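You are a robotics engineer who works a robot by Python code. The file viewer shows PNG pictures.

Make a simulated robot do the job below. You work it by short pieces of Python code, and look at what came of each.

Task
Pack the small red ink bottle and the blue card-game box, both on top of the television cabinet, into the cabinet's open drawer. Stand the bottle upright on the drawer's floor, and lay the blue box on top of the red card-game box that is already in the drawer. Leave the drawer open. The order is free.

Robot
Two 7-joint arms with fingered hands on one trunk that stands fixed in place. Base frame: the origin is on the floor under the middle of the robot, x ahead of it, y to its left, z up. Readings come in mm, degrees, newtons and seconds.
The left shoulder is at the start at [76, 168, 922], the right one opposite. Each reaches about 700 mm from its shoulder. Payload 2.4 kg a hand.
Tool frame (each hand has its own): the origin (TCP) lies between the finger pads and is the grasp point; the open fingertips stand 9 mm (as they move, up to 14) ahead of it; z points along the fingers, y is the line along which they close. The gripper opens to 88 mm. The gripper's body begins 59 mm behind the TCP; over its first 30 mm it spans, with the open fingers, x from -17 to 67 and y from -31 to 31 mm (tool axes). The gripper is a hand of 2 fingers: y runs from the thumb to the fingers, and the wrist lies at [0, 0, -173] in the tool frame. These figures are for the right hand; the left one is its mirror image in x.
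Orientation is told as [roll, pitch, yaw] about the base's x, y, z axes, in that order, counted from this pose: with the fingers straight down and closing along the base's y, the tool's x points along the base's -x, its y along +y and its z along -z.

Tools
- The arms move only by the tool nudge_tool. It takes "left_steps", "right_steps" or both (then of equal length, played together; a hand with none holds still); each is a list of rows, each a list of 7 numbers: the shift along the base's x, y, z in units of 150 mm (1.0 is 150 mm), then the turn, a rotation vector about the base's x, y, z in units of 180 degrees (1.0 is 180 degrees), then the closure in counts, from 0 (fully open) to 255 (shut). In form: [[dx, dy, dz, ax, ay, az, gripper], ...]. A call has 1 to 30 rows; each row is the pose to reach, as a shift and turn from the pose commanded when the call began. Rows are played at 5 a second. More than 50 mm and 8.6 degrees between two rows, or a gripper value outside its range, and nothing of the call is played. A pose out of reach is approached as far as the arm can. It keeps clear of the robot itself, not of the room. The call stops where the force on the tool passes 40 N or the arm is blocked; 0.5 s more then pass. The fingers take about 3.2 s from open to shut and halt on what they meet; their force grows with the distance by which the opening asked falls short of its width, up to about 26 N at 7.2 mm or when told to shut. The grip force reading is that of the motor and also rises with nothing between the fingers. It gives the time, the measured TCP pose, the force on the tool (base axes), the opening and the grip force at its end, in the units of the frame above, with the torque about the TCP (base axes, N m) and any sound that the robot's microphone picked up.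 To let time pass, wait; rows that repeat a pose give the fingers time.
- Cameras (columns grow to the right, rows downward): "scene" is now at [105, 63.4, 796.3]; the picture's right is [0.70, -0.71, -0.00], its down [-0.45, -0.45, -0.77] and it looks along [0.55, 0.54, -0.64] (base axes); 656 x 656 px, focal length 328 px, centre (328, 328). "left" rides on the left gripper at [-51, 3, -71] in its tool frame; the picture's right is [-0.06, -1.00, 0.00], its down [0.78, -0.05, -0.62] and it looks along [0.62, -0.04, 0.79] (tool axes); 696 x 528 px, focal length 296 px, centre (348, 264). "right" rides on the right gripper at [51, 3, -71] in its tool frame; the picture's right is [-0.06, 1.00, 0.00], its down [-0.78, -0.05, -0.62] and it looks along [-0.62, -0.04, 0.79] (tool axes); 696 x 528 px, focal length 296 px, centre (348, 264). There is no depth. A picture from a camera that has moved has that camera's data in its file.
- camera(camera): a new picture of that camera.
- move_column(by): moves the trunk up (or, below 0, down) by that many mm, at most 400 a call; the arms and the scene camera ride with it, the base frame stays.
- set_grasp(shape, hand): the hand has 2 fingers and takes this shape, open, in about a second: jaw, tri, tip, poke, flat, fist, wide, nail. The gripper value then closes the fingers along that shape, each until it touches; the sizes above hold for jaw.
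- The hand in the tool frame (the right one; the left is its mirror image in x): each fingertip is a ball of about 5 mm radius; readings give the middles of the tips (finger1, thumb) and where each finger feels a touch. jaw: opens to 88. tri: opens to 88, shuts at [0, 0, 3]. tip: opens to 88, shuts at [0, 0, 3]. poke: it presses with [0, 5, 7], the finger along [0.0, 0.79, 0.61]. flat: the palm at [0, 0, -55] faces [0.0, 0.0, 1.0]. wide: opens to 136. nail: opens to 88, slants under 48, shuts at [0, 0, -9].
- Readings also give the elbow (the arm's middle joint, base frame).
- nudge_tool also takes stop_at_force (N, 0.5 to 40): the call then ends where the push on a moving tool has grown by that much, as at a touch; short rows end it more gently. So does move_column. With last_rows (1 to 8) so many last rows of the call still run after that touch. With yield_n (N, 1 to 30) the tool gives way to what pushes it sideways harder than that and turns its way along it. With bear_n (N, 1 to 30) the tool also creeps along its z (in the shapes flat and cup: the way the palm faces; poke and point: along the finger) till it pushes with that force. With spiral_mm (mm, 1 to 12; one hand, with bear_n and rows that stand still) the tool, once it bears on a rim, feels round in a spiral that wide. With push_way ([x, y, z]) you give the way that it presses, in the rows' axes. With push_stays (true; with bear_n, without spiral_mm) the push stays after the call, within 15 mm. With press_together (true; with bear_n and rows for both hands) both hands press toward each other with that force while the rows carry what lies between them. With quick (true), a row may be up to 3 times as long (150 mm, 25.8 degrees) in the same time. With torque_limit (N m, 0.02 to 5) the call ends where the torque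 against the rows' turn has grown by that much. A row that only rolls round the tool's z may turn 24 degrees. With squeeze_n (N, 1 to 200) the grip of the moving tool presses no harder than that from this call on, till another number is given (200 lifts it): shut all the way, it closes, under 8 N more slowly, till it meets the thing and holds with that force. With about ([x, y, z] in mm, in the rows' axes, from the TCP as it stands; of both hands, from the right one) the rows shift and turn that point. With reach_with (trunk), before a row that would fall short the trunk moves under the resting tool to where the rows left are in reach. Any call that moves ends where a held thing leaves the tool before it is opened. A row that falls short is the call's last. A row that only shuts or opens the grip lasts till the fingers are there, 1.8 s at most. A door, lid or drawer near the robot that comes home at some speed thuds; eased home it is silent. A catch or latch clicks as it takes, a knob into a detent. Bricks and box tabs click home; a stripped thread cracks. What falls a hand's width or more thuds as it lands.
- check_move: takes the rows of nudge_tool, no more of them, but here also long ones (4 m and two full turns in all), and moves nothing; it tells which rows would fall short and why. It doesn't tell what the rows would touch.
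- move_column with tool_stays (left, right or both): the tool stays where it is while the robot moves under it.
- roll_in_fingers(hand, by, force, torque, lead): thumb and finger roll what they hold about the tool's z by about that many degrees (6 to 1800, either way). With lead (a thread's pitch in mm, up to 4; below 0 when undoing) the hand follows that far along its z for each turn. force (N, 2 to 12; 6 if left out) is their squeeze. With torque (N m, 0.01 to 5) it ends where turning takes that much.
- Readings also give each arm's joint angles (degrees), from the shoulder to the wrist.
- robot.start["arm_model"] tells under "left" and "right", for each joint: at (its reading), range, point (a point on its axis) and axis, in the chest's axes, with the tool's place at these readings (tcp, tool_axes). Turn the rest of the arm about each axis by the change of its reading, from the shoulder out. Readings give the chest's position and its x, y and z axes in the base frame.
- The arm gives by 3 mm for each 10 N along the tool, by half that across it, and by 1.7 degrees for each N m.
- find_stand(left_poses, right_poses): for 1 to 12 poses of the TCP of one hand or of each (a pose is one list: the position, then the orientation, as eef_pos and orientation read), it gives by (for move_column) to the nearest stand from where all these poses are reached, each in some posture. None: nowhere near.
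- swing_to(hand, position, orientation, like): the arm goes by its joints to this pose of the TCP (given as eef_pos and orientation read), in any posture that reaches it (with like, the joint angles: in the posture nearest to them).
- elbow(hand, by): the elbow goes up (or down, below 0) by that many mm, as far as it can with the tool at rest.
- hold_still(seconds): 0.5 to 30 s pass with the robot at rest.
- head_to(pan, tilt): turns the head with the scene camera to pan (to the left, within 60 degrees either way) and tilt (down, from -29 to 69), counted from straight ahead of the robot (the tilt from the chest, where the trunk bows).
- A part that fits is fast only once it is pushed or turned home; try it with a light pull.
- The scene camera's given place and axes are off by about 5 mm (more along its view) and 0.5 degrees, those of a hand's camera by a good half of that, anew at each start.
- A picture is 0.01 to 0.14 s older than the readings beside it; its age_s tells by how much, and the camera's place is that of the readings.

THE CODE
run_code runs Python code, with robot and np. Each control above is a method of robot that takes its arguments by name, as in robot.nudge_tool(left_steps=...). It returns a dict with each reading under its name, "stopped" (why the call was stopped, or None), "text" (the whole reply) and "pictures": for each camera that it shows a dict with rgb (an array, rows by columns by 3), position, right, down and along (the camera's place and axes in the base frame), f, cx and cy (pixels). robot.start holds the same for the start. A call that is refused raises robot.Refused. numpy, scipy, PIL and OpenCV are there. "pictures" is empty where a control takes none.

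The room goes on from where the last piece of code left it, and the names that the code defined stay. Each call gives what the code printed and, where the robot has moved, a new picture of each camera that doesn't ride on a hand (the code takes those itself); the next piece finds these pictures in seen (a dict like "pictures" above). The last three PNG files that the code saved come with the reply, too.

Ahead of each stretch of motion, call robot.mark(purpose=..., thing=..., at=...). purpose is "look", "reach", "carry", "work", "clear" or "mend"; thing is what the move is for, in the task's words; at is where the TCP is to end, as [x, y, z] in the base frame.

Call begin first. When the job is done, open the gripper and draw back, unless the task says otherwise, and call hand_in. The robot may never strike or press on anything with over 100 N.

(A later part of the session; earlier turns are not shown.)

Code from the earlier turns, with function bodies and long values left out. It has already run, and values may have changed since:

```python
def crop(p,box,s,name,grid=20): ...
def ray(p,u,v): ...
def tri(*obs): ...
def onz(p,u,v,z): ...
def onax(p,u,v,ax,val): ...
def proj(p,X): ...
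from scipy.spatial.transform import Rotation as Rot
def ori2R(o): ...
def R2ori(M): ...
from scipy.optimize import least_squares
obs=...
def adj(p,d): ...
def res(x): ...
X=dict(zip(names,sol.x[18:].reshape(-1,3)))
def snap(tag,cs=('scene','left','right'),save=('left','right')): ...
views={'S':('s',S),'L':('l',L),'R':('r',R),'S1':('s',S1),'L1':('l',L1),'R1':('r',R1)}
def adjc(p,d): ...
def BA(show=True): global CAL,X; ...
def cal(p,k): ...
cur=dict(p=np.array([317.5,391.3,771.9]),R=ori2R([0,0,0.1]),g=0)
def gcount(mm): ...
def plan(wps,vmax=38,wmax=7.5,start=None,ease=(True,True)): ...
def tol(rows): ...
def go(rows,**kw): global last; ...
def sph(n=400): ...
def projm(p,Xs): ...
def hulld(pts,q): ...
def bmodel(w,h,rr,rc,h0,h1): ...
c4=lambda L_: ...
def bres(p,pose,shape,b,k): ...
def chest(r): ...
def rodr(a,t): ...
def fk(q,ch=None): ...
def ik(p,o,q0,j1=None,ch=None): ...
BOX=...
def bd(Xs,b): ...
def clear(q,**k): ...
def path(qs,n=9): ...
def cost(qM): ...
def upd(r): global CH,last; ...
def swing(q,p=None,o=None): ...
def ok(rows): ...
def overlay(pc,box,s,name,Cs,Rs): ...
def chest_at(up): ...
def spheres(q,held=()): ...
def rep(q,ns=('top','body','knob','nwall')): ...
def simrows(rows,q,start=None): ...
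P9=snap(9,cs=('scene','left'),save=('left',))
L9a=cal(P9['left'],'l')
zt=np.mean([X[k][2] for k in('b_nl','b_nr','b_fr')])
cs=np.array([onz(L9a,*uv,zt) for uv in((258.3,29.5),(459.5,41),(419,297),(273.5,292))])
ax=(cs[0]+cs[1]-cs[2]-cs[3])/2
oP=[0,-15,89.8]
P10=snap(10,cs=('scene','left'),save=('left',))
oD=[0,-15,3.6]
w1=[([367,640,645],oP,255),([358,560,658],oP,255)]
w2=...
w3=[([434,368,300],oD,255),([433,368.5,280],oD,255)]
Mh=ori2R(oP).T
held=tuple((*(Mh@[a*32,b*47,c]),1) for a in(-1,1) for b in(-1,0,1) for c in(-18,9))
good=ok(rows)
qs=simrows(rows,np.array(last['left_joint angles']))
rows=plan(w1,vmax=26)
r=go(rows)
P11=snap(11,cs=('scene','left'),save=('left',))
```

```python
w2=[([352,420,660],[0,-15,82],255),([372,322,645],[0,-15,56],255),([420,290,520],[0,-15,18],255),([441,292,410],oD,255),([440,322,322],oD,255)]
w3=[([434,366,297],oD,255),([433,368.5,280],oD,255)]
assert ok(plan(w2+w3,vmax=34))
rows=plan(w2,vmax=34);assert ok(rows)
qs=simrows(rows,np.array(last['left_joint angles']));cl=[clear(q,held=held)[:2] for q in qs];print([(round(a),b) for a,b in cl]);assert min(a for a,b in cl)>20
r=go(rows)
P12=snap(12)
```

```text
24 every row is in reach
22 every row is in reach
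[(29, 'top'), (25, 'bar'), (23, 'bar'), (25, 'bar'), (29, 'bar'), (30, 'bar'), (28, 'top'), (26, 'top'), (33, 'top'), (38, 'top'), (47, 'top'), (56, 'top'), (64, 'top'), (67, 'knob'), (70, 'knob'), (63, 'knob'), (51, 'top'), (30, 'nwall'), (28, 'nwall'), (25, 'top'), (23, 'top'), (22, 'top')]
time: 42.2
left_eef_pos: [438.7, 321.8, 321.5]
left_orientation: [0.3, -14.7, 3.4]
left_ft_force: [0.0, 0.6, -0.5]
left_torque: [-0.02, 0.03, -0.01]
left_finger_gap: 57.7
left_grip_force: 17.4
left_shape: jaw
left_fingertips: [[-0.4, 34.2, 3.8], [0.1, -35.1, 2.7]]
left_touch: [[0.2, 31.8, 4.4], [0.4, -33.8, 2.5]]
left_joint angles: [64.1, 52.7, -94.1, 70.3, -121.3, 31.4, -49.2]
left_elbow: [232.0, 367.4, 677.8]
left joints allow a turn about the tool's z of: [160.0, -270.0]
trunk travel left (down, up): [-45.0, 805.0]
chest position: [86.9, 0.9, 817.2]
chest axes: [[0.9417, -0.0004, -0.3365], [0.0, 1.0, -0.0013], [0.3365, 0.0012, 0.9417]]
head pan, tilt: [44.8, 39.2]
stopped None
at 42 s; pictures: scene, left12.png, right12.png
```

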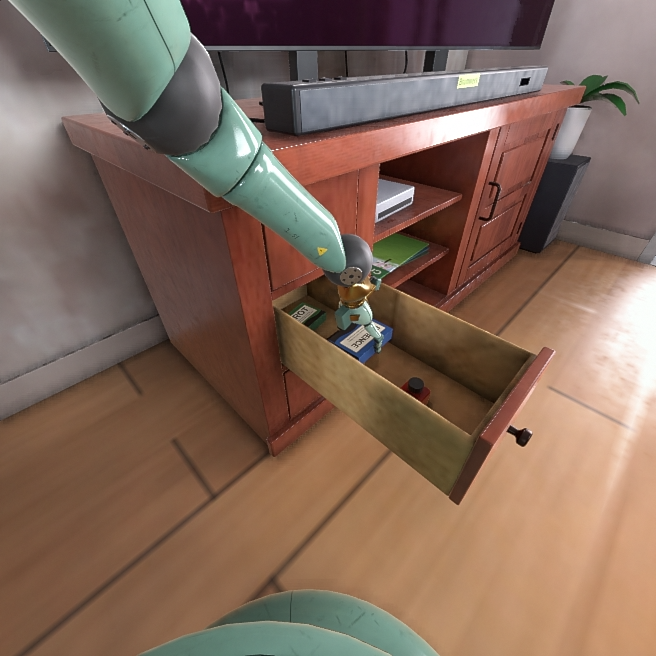

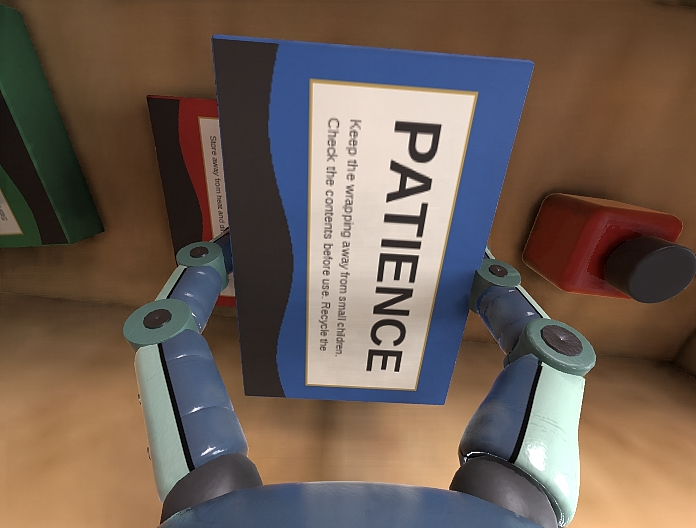

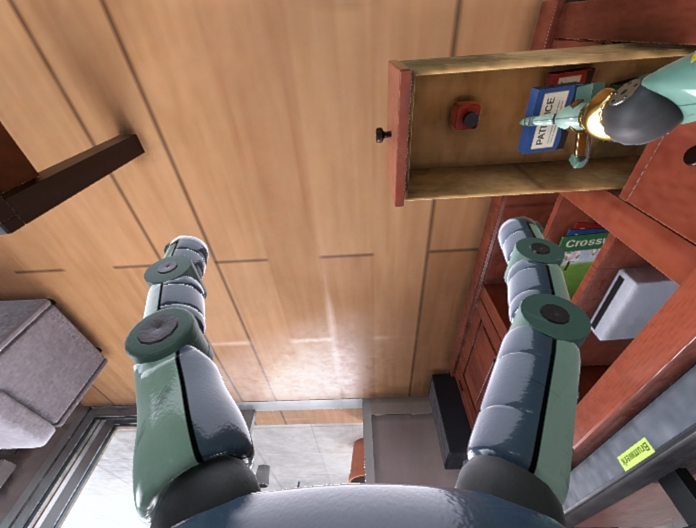

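```python
CH=chest(last);L12=cal(P12['left'],'l')
rc=np.array([X[k] for k in('r_f+','r_f-','r_n-','r_n+')]);print(rc.mean(0),[proj(L12,c) for c in rc])
print('red seen',onz(L12,147.5,95.5,270.8),onz(L12,174,252,270.8),onz(L12,225,309,270.8))
print('green',onz(L12,105,231,249),onz(L12,16,8,249))
mod=np.array([[47.3,32.35,0],[47.3,-32.35,0],[-47.3,-32.35,0],[-47.3,32.35,0]]);uv=np.array([(212,38),(534.5,63),(445,405),(245.5,396)])
s=least_squares(lambda x:(projm(L12,mod@Rot.from_euler('xyz',x[3:],degrees=True).as_matrix().T+x[:3])-uv).ravel(),np.r_[cur['p']+[0,0,9],0,0,3]);print(s.x,s.cost,s.x[:3]-cur['p'])
a=(rc[0]+rc[1]-rc[2]-rc[3]);print('red yaw',np.degrees(np.arctan2(a[1],a[0])))
oD=[0,-14.8,3.6]
w3=[([436,345,300],oD,255),([432.3,369.5,291],oD,255)]
rows=plan(w3,vmax=16);ok(rows)
for q in simrows(plan(w3+[([432.3,369.5,282],oD,255)],vmax=16),np.array(last['left_joint angles'])): print(fk(q)[0],rep(q))
ok(plan(w3+[([432.3,369.5,277],oD,255)],vmax=16))
```

```text
[431.6 369.4 270.8] [array([152.6,  96.2]), array([315.2, 105.4]), array([312.9, 309.1]), array([188.1, 301.4])]
red seen [475.7 405.8 270.8] [410.4 402.6 270.8] [381.3 379.8 270.8]
green [408.4 450.4 249. ] [502.1 467.6 249. ]
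[439.7 320.6 332.1  -0.3   0.3   3.4] 0.06314316590066119 [ 1.  -1.2 10.6]
red yaw 3.668380670912649
7 every row is in reach
[438.4 324.9 317.5] ({'top': 23, 'body': 55, 'knob': 56, 'nwall': 24}, array([234. , 361.1, 673.7]))
[437.7 331.7 310. ] ({'top': 23, 'body': 48, 'knob': 50, 'nwall': 21}, array([234.6, 357.5, 669.3]))
[436.2 343.8 300.7] ({'top': 22, 'body': 36, 'knob': 41, 'nwall': 18}, array([234.8, 352.7, 663.4]))
[434.1 358.1 296.2] ({'top': 20, 'body': 21, 'knob': 31, 'nwall': 14}, array([233.4, 350.8, 659.8]))
[432.4 369.  292.4] ({'top': 18, 'body': 10, 'knob': 26, 'nwall': 11}, array([232.2, 348. , 655.4]))
[432.3 369.5 285.1] ({'top': 22, 'body': 10, 'knob': 27, 'nwall': 10}, array([233.4, 340.7, 648.3]))
[432.3 369.5 282. ] ({'top': 25, 'body': 10, 'knob': 28, 'nwall': 10}, array([233.9, 337.3, 645.1]))
8 every row is in reach
at 42 s; pictures: scene
```

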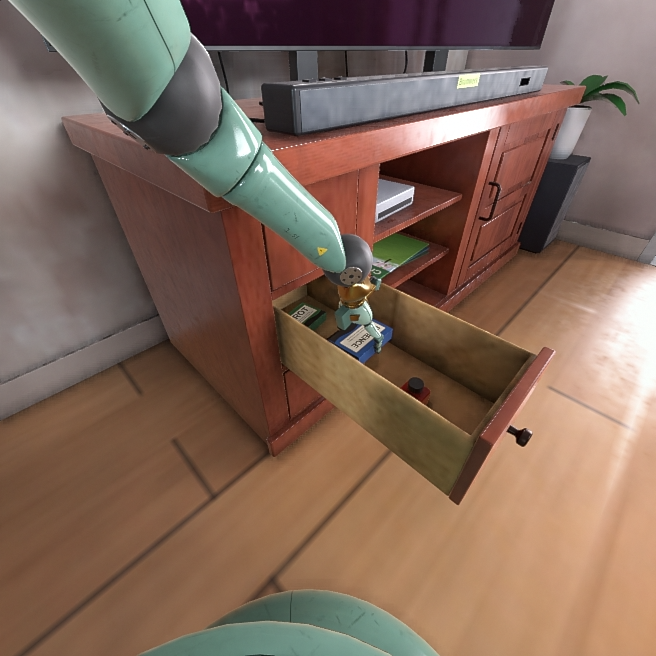

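```python
oD=[0.3,-15,3.6]
rows=plan([([435.5,346,301],oD,255),([431,371,291],oD,255)],vmax=16);assert ok(rows)
robot.mark(purpose='carry',thing='blue card-game box',at=[431,371,283])
r=go(rows)
if r['stopped'] is None and np.linalg.norm(np.array(r['left_ft_force'])-[0,0,-1])<2.5:
    e=np.array([431,371])-cur['p'][:2]
    r=go([[e[0]*min(1,k/3)/150,e[1]*min(1,k/3)/150,-1.3*k/150,0,0,0,255] for k in range(1,12)],stop_at_force=2.5)
P13=snap(13,save=('left',))
crop(P13['right'],(430,30,690,200),4,'a.png',20)
```

```text
7 every row is in reach
time: 44.2
left_eef_pos: [435.1, 366.8, 292.4]
left_orientation: [0.0, -15.5, 3.3]
left_ft_force: [0.5, -0.4, -0.8]
left_torque: [-0.04, 0.01, -0.03]
left_finger_gap: 57.7
left_grip_force: 18.0
left_shape: jaw
left_fingertips: [[-0.4, 34.2, 3.8], [0.1, -35.1, 2.7]]
left_touch: [[-0.2, 32.5, 4.4], [-0.3, -33.0, 2.7]]
left_joint angles: [59.5, 48.8, -92.3, 52.0, -98.0, 22.7, -76.7]
left_elbow: [229.3, 351.5, 658.1]
left joints allow a turn about the tool's z of: [100.0, -250.0]
the left forearm leant on something, up to 35 N
trunk travel left (down, up): [-45.0, 805.0]
chest position: [89.0, -2.6, 817.2]
chest axes: [[0.941, -0.0002, -0.3383], [0.0014, 1.0, 0.0033], [0.3383, -0.0036, 0.941]]
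head pan, tilt: [44.8, 39.2]
hardest press of base, trunk or arm so far: 35 N
stopped None
time: 46.6
left_eef_pos: [429.0, 375.0, 282.3]
left_orientation: [0.1, -15.5, 3.3]
left_ft_force: [-0.5, 0.0, -1.0]
left_torque: [0.03, 0.0, 0.03]
left_finger_gap: 57.7
left_grip_force: 18.0
left_shape: jaw
left_fingertips: [[-0.1, 35.0, 3.5], [0.1, -35.1, 2.7]]
left_touch: [[-0.4, 32.6, 3.7], [0.0, -32.9, 2.9]]
left_joint angles: [57.5, 46.7, -90.8, 47.2, -93.8, 21.9, -82.5]
left_elbow: [230.1, 348.8, 649.2]
left joints allow a turn about the tool's z of: [90.0, -260.0]
the left forearm leant on something, up to 41 N
trunk travel left (down, up): [-46.0, 804.0]
chest position: [87.5, 0.6, 817.9]
chest axes: [[0.9417, -0.0004, -0.3364], [0.0, 1.0, -0.0012], [0.3364, 0.0011, 0.9417]]
head pan, tilt: [44.8, 39.2]
hardest press of base, trunk or arm so far: 40 N
stopped in row 10 (left hand): the force on the tool changed by as much as was asked; the commanded pose now lies on the row's line, as far along as the tool got
stopped stopped in row 10 (left hand): the force on the tool changed by as much as was asked; the commanded pose now lies on the row's line, as far along as the tool got
at 47 s; hardest press of base, trunk or arm so far: 40 N; pictures: scene, left13.png, a.png
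```

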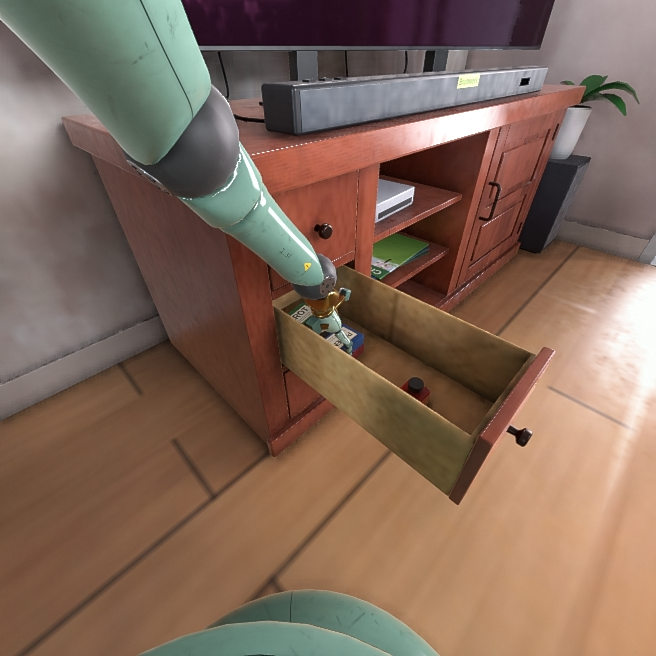

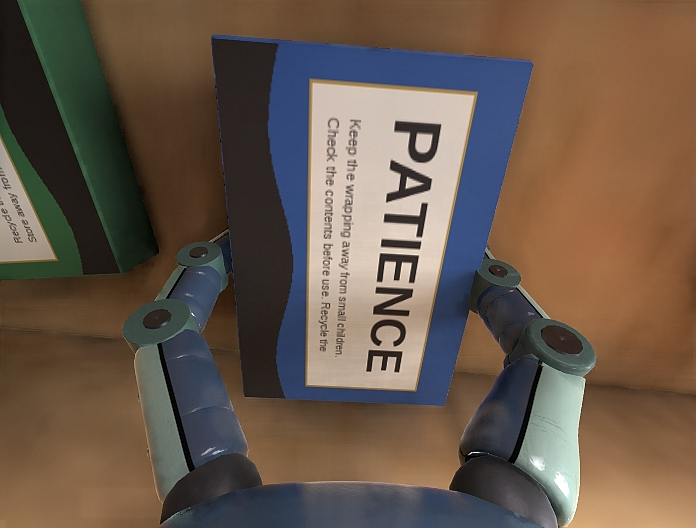

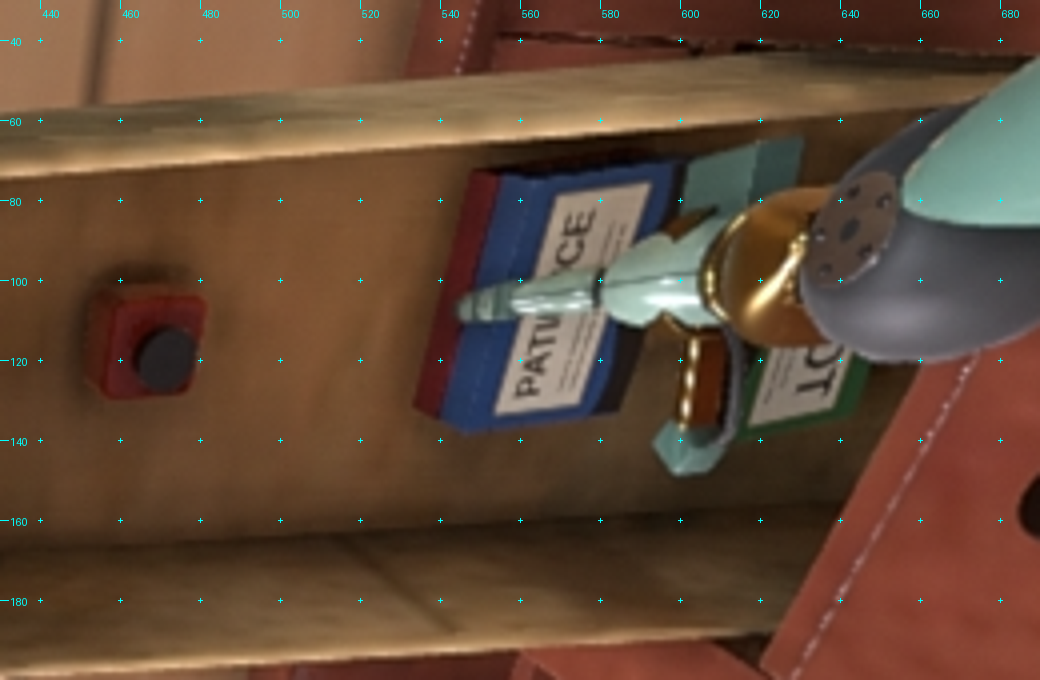

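```python
CH=chest(last);qn=np.array(last['left_joint angles'])
def fore(q,ch=None):
    p,M,pts=fk(q,ch);s=np.linspace(0,1,101);d=bd(pts[3]+s[:,None]*(pts[5]-pts[3]),BOX['top']);return round(d.min(),1),s[d.argmin()]
chc=(np.array([89.0,-2.6,817.2]),np.array([[0.941,-0.0002,-0.3383],[0.0014,1.0,0.0033],[0.3383,-0.0036,0.941]]).T)
print('touching',fore(np.array([59.5,48.8,-92.3,52.0,-98.0,22.7,-76.7]),chc),'now',fore(qn),'before',fore(np.array([64.1,52.7,-94.1,70.3,-121.3,31.4,-49.2])))
g2=gcount(82);s0=dict(cur,g=g2)
BOX['blue']=([382,340,249],[478,407,293]);BOX['bottle']=([417,184,249],[460,227,306]);BOX['green']=([400,452,249],[500,530,272])
wr_=[([431,374,307],[16,-13,3],g2),([440,335,335],[24,-6,2],g2),([445,270,420],[20,0,0],g2),([440,235,480],[10,0,0],g2)]
rows=plan(wr_,vmax=24,wmax=6,start=s0);ok(rows)
for q in simrows(rows,qn):
    p,M,pts=fk(q);tips=np.array([p+M@[0,a*46,3.5] for a in(1,-1)])
    print(p,fore(q),rep(q),bd(tips,BOX['blue'])-5.5,round((bd(tips,BOX['bottle'])-5.5).min()))
```

```text
touching (np.float64(51.0), np.float64(0.52)) now (np.float64(51.2), np.float64(0.48)) before (np.float64(58.9), np.float64(0.29))
15 every row is in reach
[429.  375.  284.3] (np.float64(54.4), np.float64(0.48)) ({'top': 22, 'body': 5, 'knob': 32, 'nwall': 6}, array([232.4, 342.8, 650.3])) [8.5 5.2] 97
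[429.2 374.9 289. ] (np.float64(58.0), np.float64(0.49)) ({'top': 23, 'body': 7, 'knob': 37, 'nwall': 7}, array([235.6, 346.1, 656.7])) [8.4 4.8] 97
[430.  374.5 298.2] (np.float64(62.6), np.float64(0.25)) ({'top': 26, 'body': 11, 'knob': 45, 'nwall': 13}, array([238.7, 348.4, 662.1])) [11.6  4. ] 98
[431.7 372.2 310.4] (np.float64(67.8), np.float64(0.25)) ({'top': 31, 'body': 17, 'knob': 56, 'nwall': 19}, array([244.2, 348.2, 667.1])) [23.9  4.9] 97
[436.3 354.4 322.2] (np.float64(81.3), np.float64(0.21)) ({'top': 44, 'body': 37, 'knob': 75, 'nwall': 31}, array([256.1, 340. , 669. ])) [37.5 22.8] 81
[440.  334.9 335.1] (np.float64(92.0), np.float64(0.17)) ({'top': 54, 'body': 58, 'knob': 87, 'nwall': 44}, array([265.6, 333.9, 672.4])) [52.1 44.5] 62
[441.8 318.5 352.2] (np.float64(96.7), np.float64(0.16)) ({'top': 57, 'body': 74, 'knob': 86, 'nwall': 59}, array([270.1, 335.8, 680.2])) [69.  67.1] 51
[443.3 303.7 370.7] (np.float64(101.5), np.float64(0.15)) ({'top': 62, 'body': 88, 'knob': 82, 'nwall': 70}, array([273.7, 338.7, 688.7])) [87.  90.2] 51
[444.3 290.  390. ] (np.float64(106.6), np.float64(0.15)) ({'top': 66, 'body': 101, 'knob': 83, 'nwall': 75}, array([276.2, 342.2, 697.5])) [105.7 113.7] 62
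[444.9 276.8 409.7] (np.float64(112.0), np.float64(0.14)) ({'top': 71, 'body': 114, 'knob': 88, 'nwall': 84}, array([277.7, 346.1, 706.1])) [125.6 137.6] 79
[444.8 263.8 429.6] (np.float64(117.6), np.float64(0.13)) ({'top': 76, 'body': 126, 'knob': 98, 'nwall': 96}, array([278. , 350.5, 714.4])) [146.1 161.9] 100
[443.5 251.5 449.9] (np.float64(122.8), np.float64(0.13)) ({'top': 81, 'body': 135, 'knob': 108, 'nwall': 111}, array([275.8, 357. , 723.2])) [166.2 187.3] 122
[441.8 242.6 465.7] (np.float64(127.0), np.float64(0.13)) ({'top': 85, 'body': 140, 'knob': 115, 'nwall': 124}, array([272.6, 362.8, 730. ])) [181.4 207.3] 141
[440.6 237.2 475.8] (np.float64(129.7), np.float64(0.13)) ({'top': 88, 'body': 142, 'knob': 120, 'nwall': 134}, array([270.3, 366.5, 734.1])) [191. 220.] 152
[440. 235. 480.] (np.float64(130.9), np.float64(0.13)) ({'top': 89, 'body': 144, 'knob': 122, 'nwall': 137}, array([269.2, 368. , 735.8])) [194.9 225.2] 157
at 47 s; hardest press of base, trunk or arm so far: 40 N; pictures: scene
```

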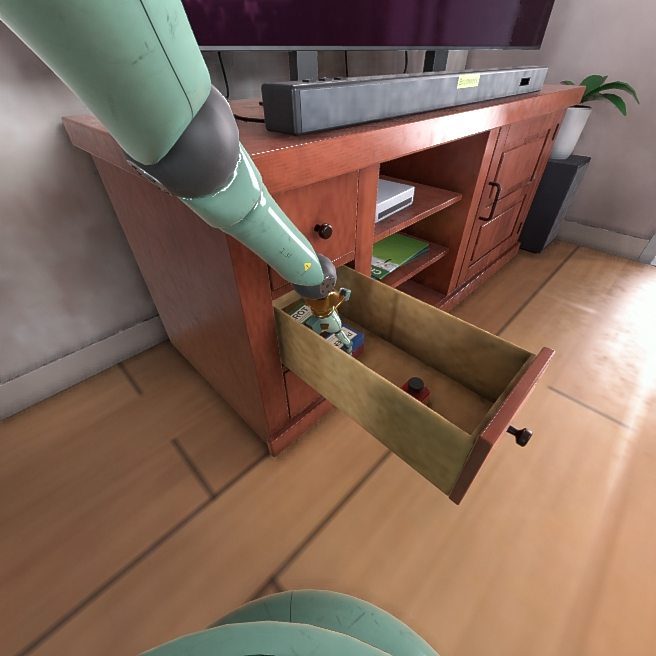

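```python
g2=gcount(84)
pre=[[1.5/150,0,0,0,0,0,g2],[2/150,0,0,1/180,0,0,g2],[2/150,0,0.5/150,2.5/180,0,0,g2],[2/150,0,2/150,4/180,0,0,g2]]
main=plan(wr_,vmax=24,wmax=6,start=dict(cur,g=g2))[1:]
rows=pre+[[a[0]+2/150,*a[1:6],g2] for a in main]
print([fore(q)[0] for q in simrows(rows,qn)]);assert ok(rows)
robot.mark(purpose='clear',thing='blue card-game box',at=[440,235,480])
r=go(rows)
P14=snap(14,save=('left',))
crop(P14['scene'],(260,250,570,510),3,'a.png',1000)
crop(P14['right'],(370,30,696,230),3,'b.png',1000)
```

```text
[np.float64(54.1), np.float64(55.4), np.float64(56.8), np.float64(57.8), np.float64(58.8), np.float64(63.6), np.float64(68.7), np.float64(82.3), np.float64(93.0), np.float64(97.6), np.float64(102.3), np.float64(107.3), np.float64(112.8), np.float64(118.3), np.float64(123.4), np.float64(127.5), np.float64(130.2), np.float64(131.4)]
18 every row is in reach
time: 50.7
left_eef_pos: [443.0, 236.4, 478.5]
left_orientation: [10.5, 0.3, 0.0]
left_ft_force: [1.0, -0.8, 0.0]
left_torque: [0.03, 0.01, -0.01]
left_finger_gap: 84.2
left_grip_force: 0.1
left_shape: jaw
left_fingertips: [[0.1, 47.0, 3.4], [0.3, -47.6, 2.9]]
left_joint angles: [85.5, 53.2, -91.9, 100.4, -115.4, 80.5, -37.9]
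left_elbow: [270.5, 367.5, 737.2]
left joints allow a turn about the tool's z of: [140.0, -220.0]
trunk travel left (down, up): [-46.0, 804.0]
chest position: [86.6, 1.1, 817.9]
chest axes: [[0.9419, -0.0003, -0.3359], [0.0, 1.0, -0.001], [0.3359, 0.0009, 0.9419]]
head pan, tilt: [44.8, 39.2]
hardest press of base, trunk or arm so far: 40 N
stopped None
at 51 s; hardest press of base, trunk or arm so far: 40 N; pictures: scene, left14.png, a.png, b.png
```

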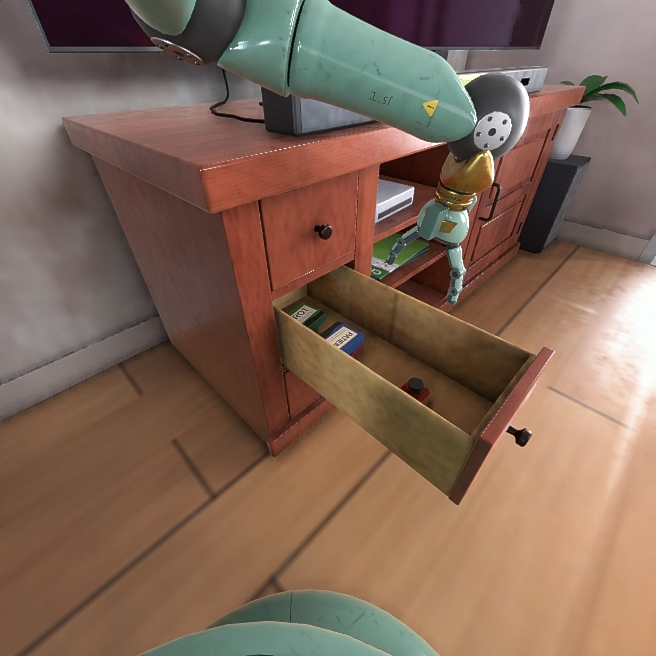

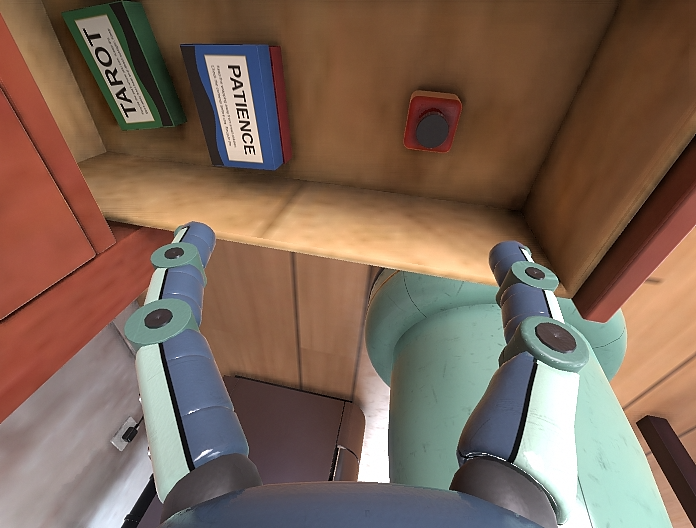

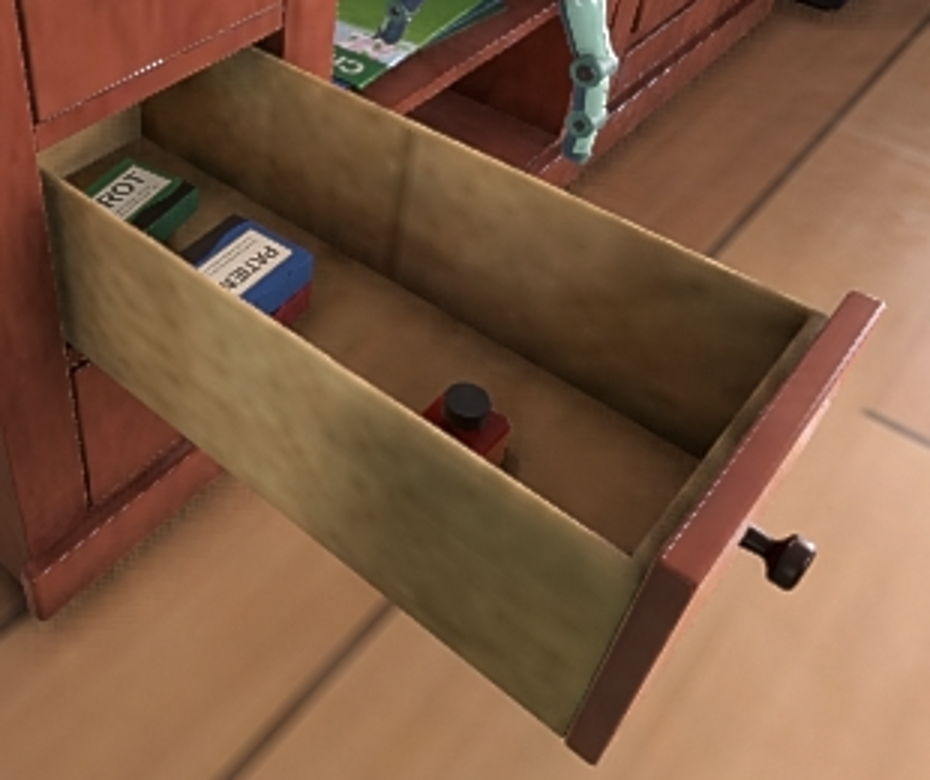

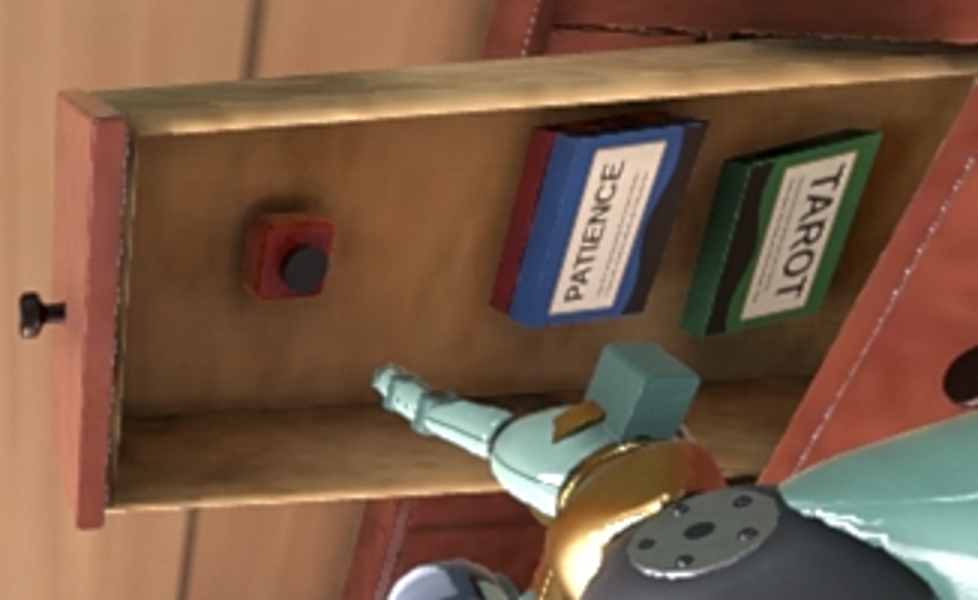

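```python
L14=cal(P14['left'],'l');R14=cal(P14['right'],'r');S14=cal(P14['scene'],'s')
cs=np.array([onz(L14,*uv,292.8) for uv in((180,45),(258,44),(275,170),(213,165.5))]);print('blue',cs.mean(0),'red',rc.mean(0))
print('cap top',tri((L14,432,131),(R14,472,120),(S14,415.5,382.5)))
print('drawer corner predicted',proj(S14,X['df_f']),'seen',(555.3,351))
```

```text
blue [433.9 371.3 292.8] red [431.6 369.4 270.8]
cap top (array([439.6, 204.5, 302.9]), [0.6, 1.2, 0.9])
drawer corner predicted [555.9 351.4] seen (555.3, 351)
at 51 s; hardest press of base, trunk or arm so far: 40 N; pictures: none, as the robot has not moved
```

Request:
hand_in()

```text
Handed in.
```

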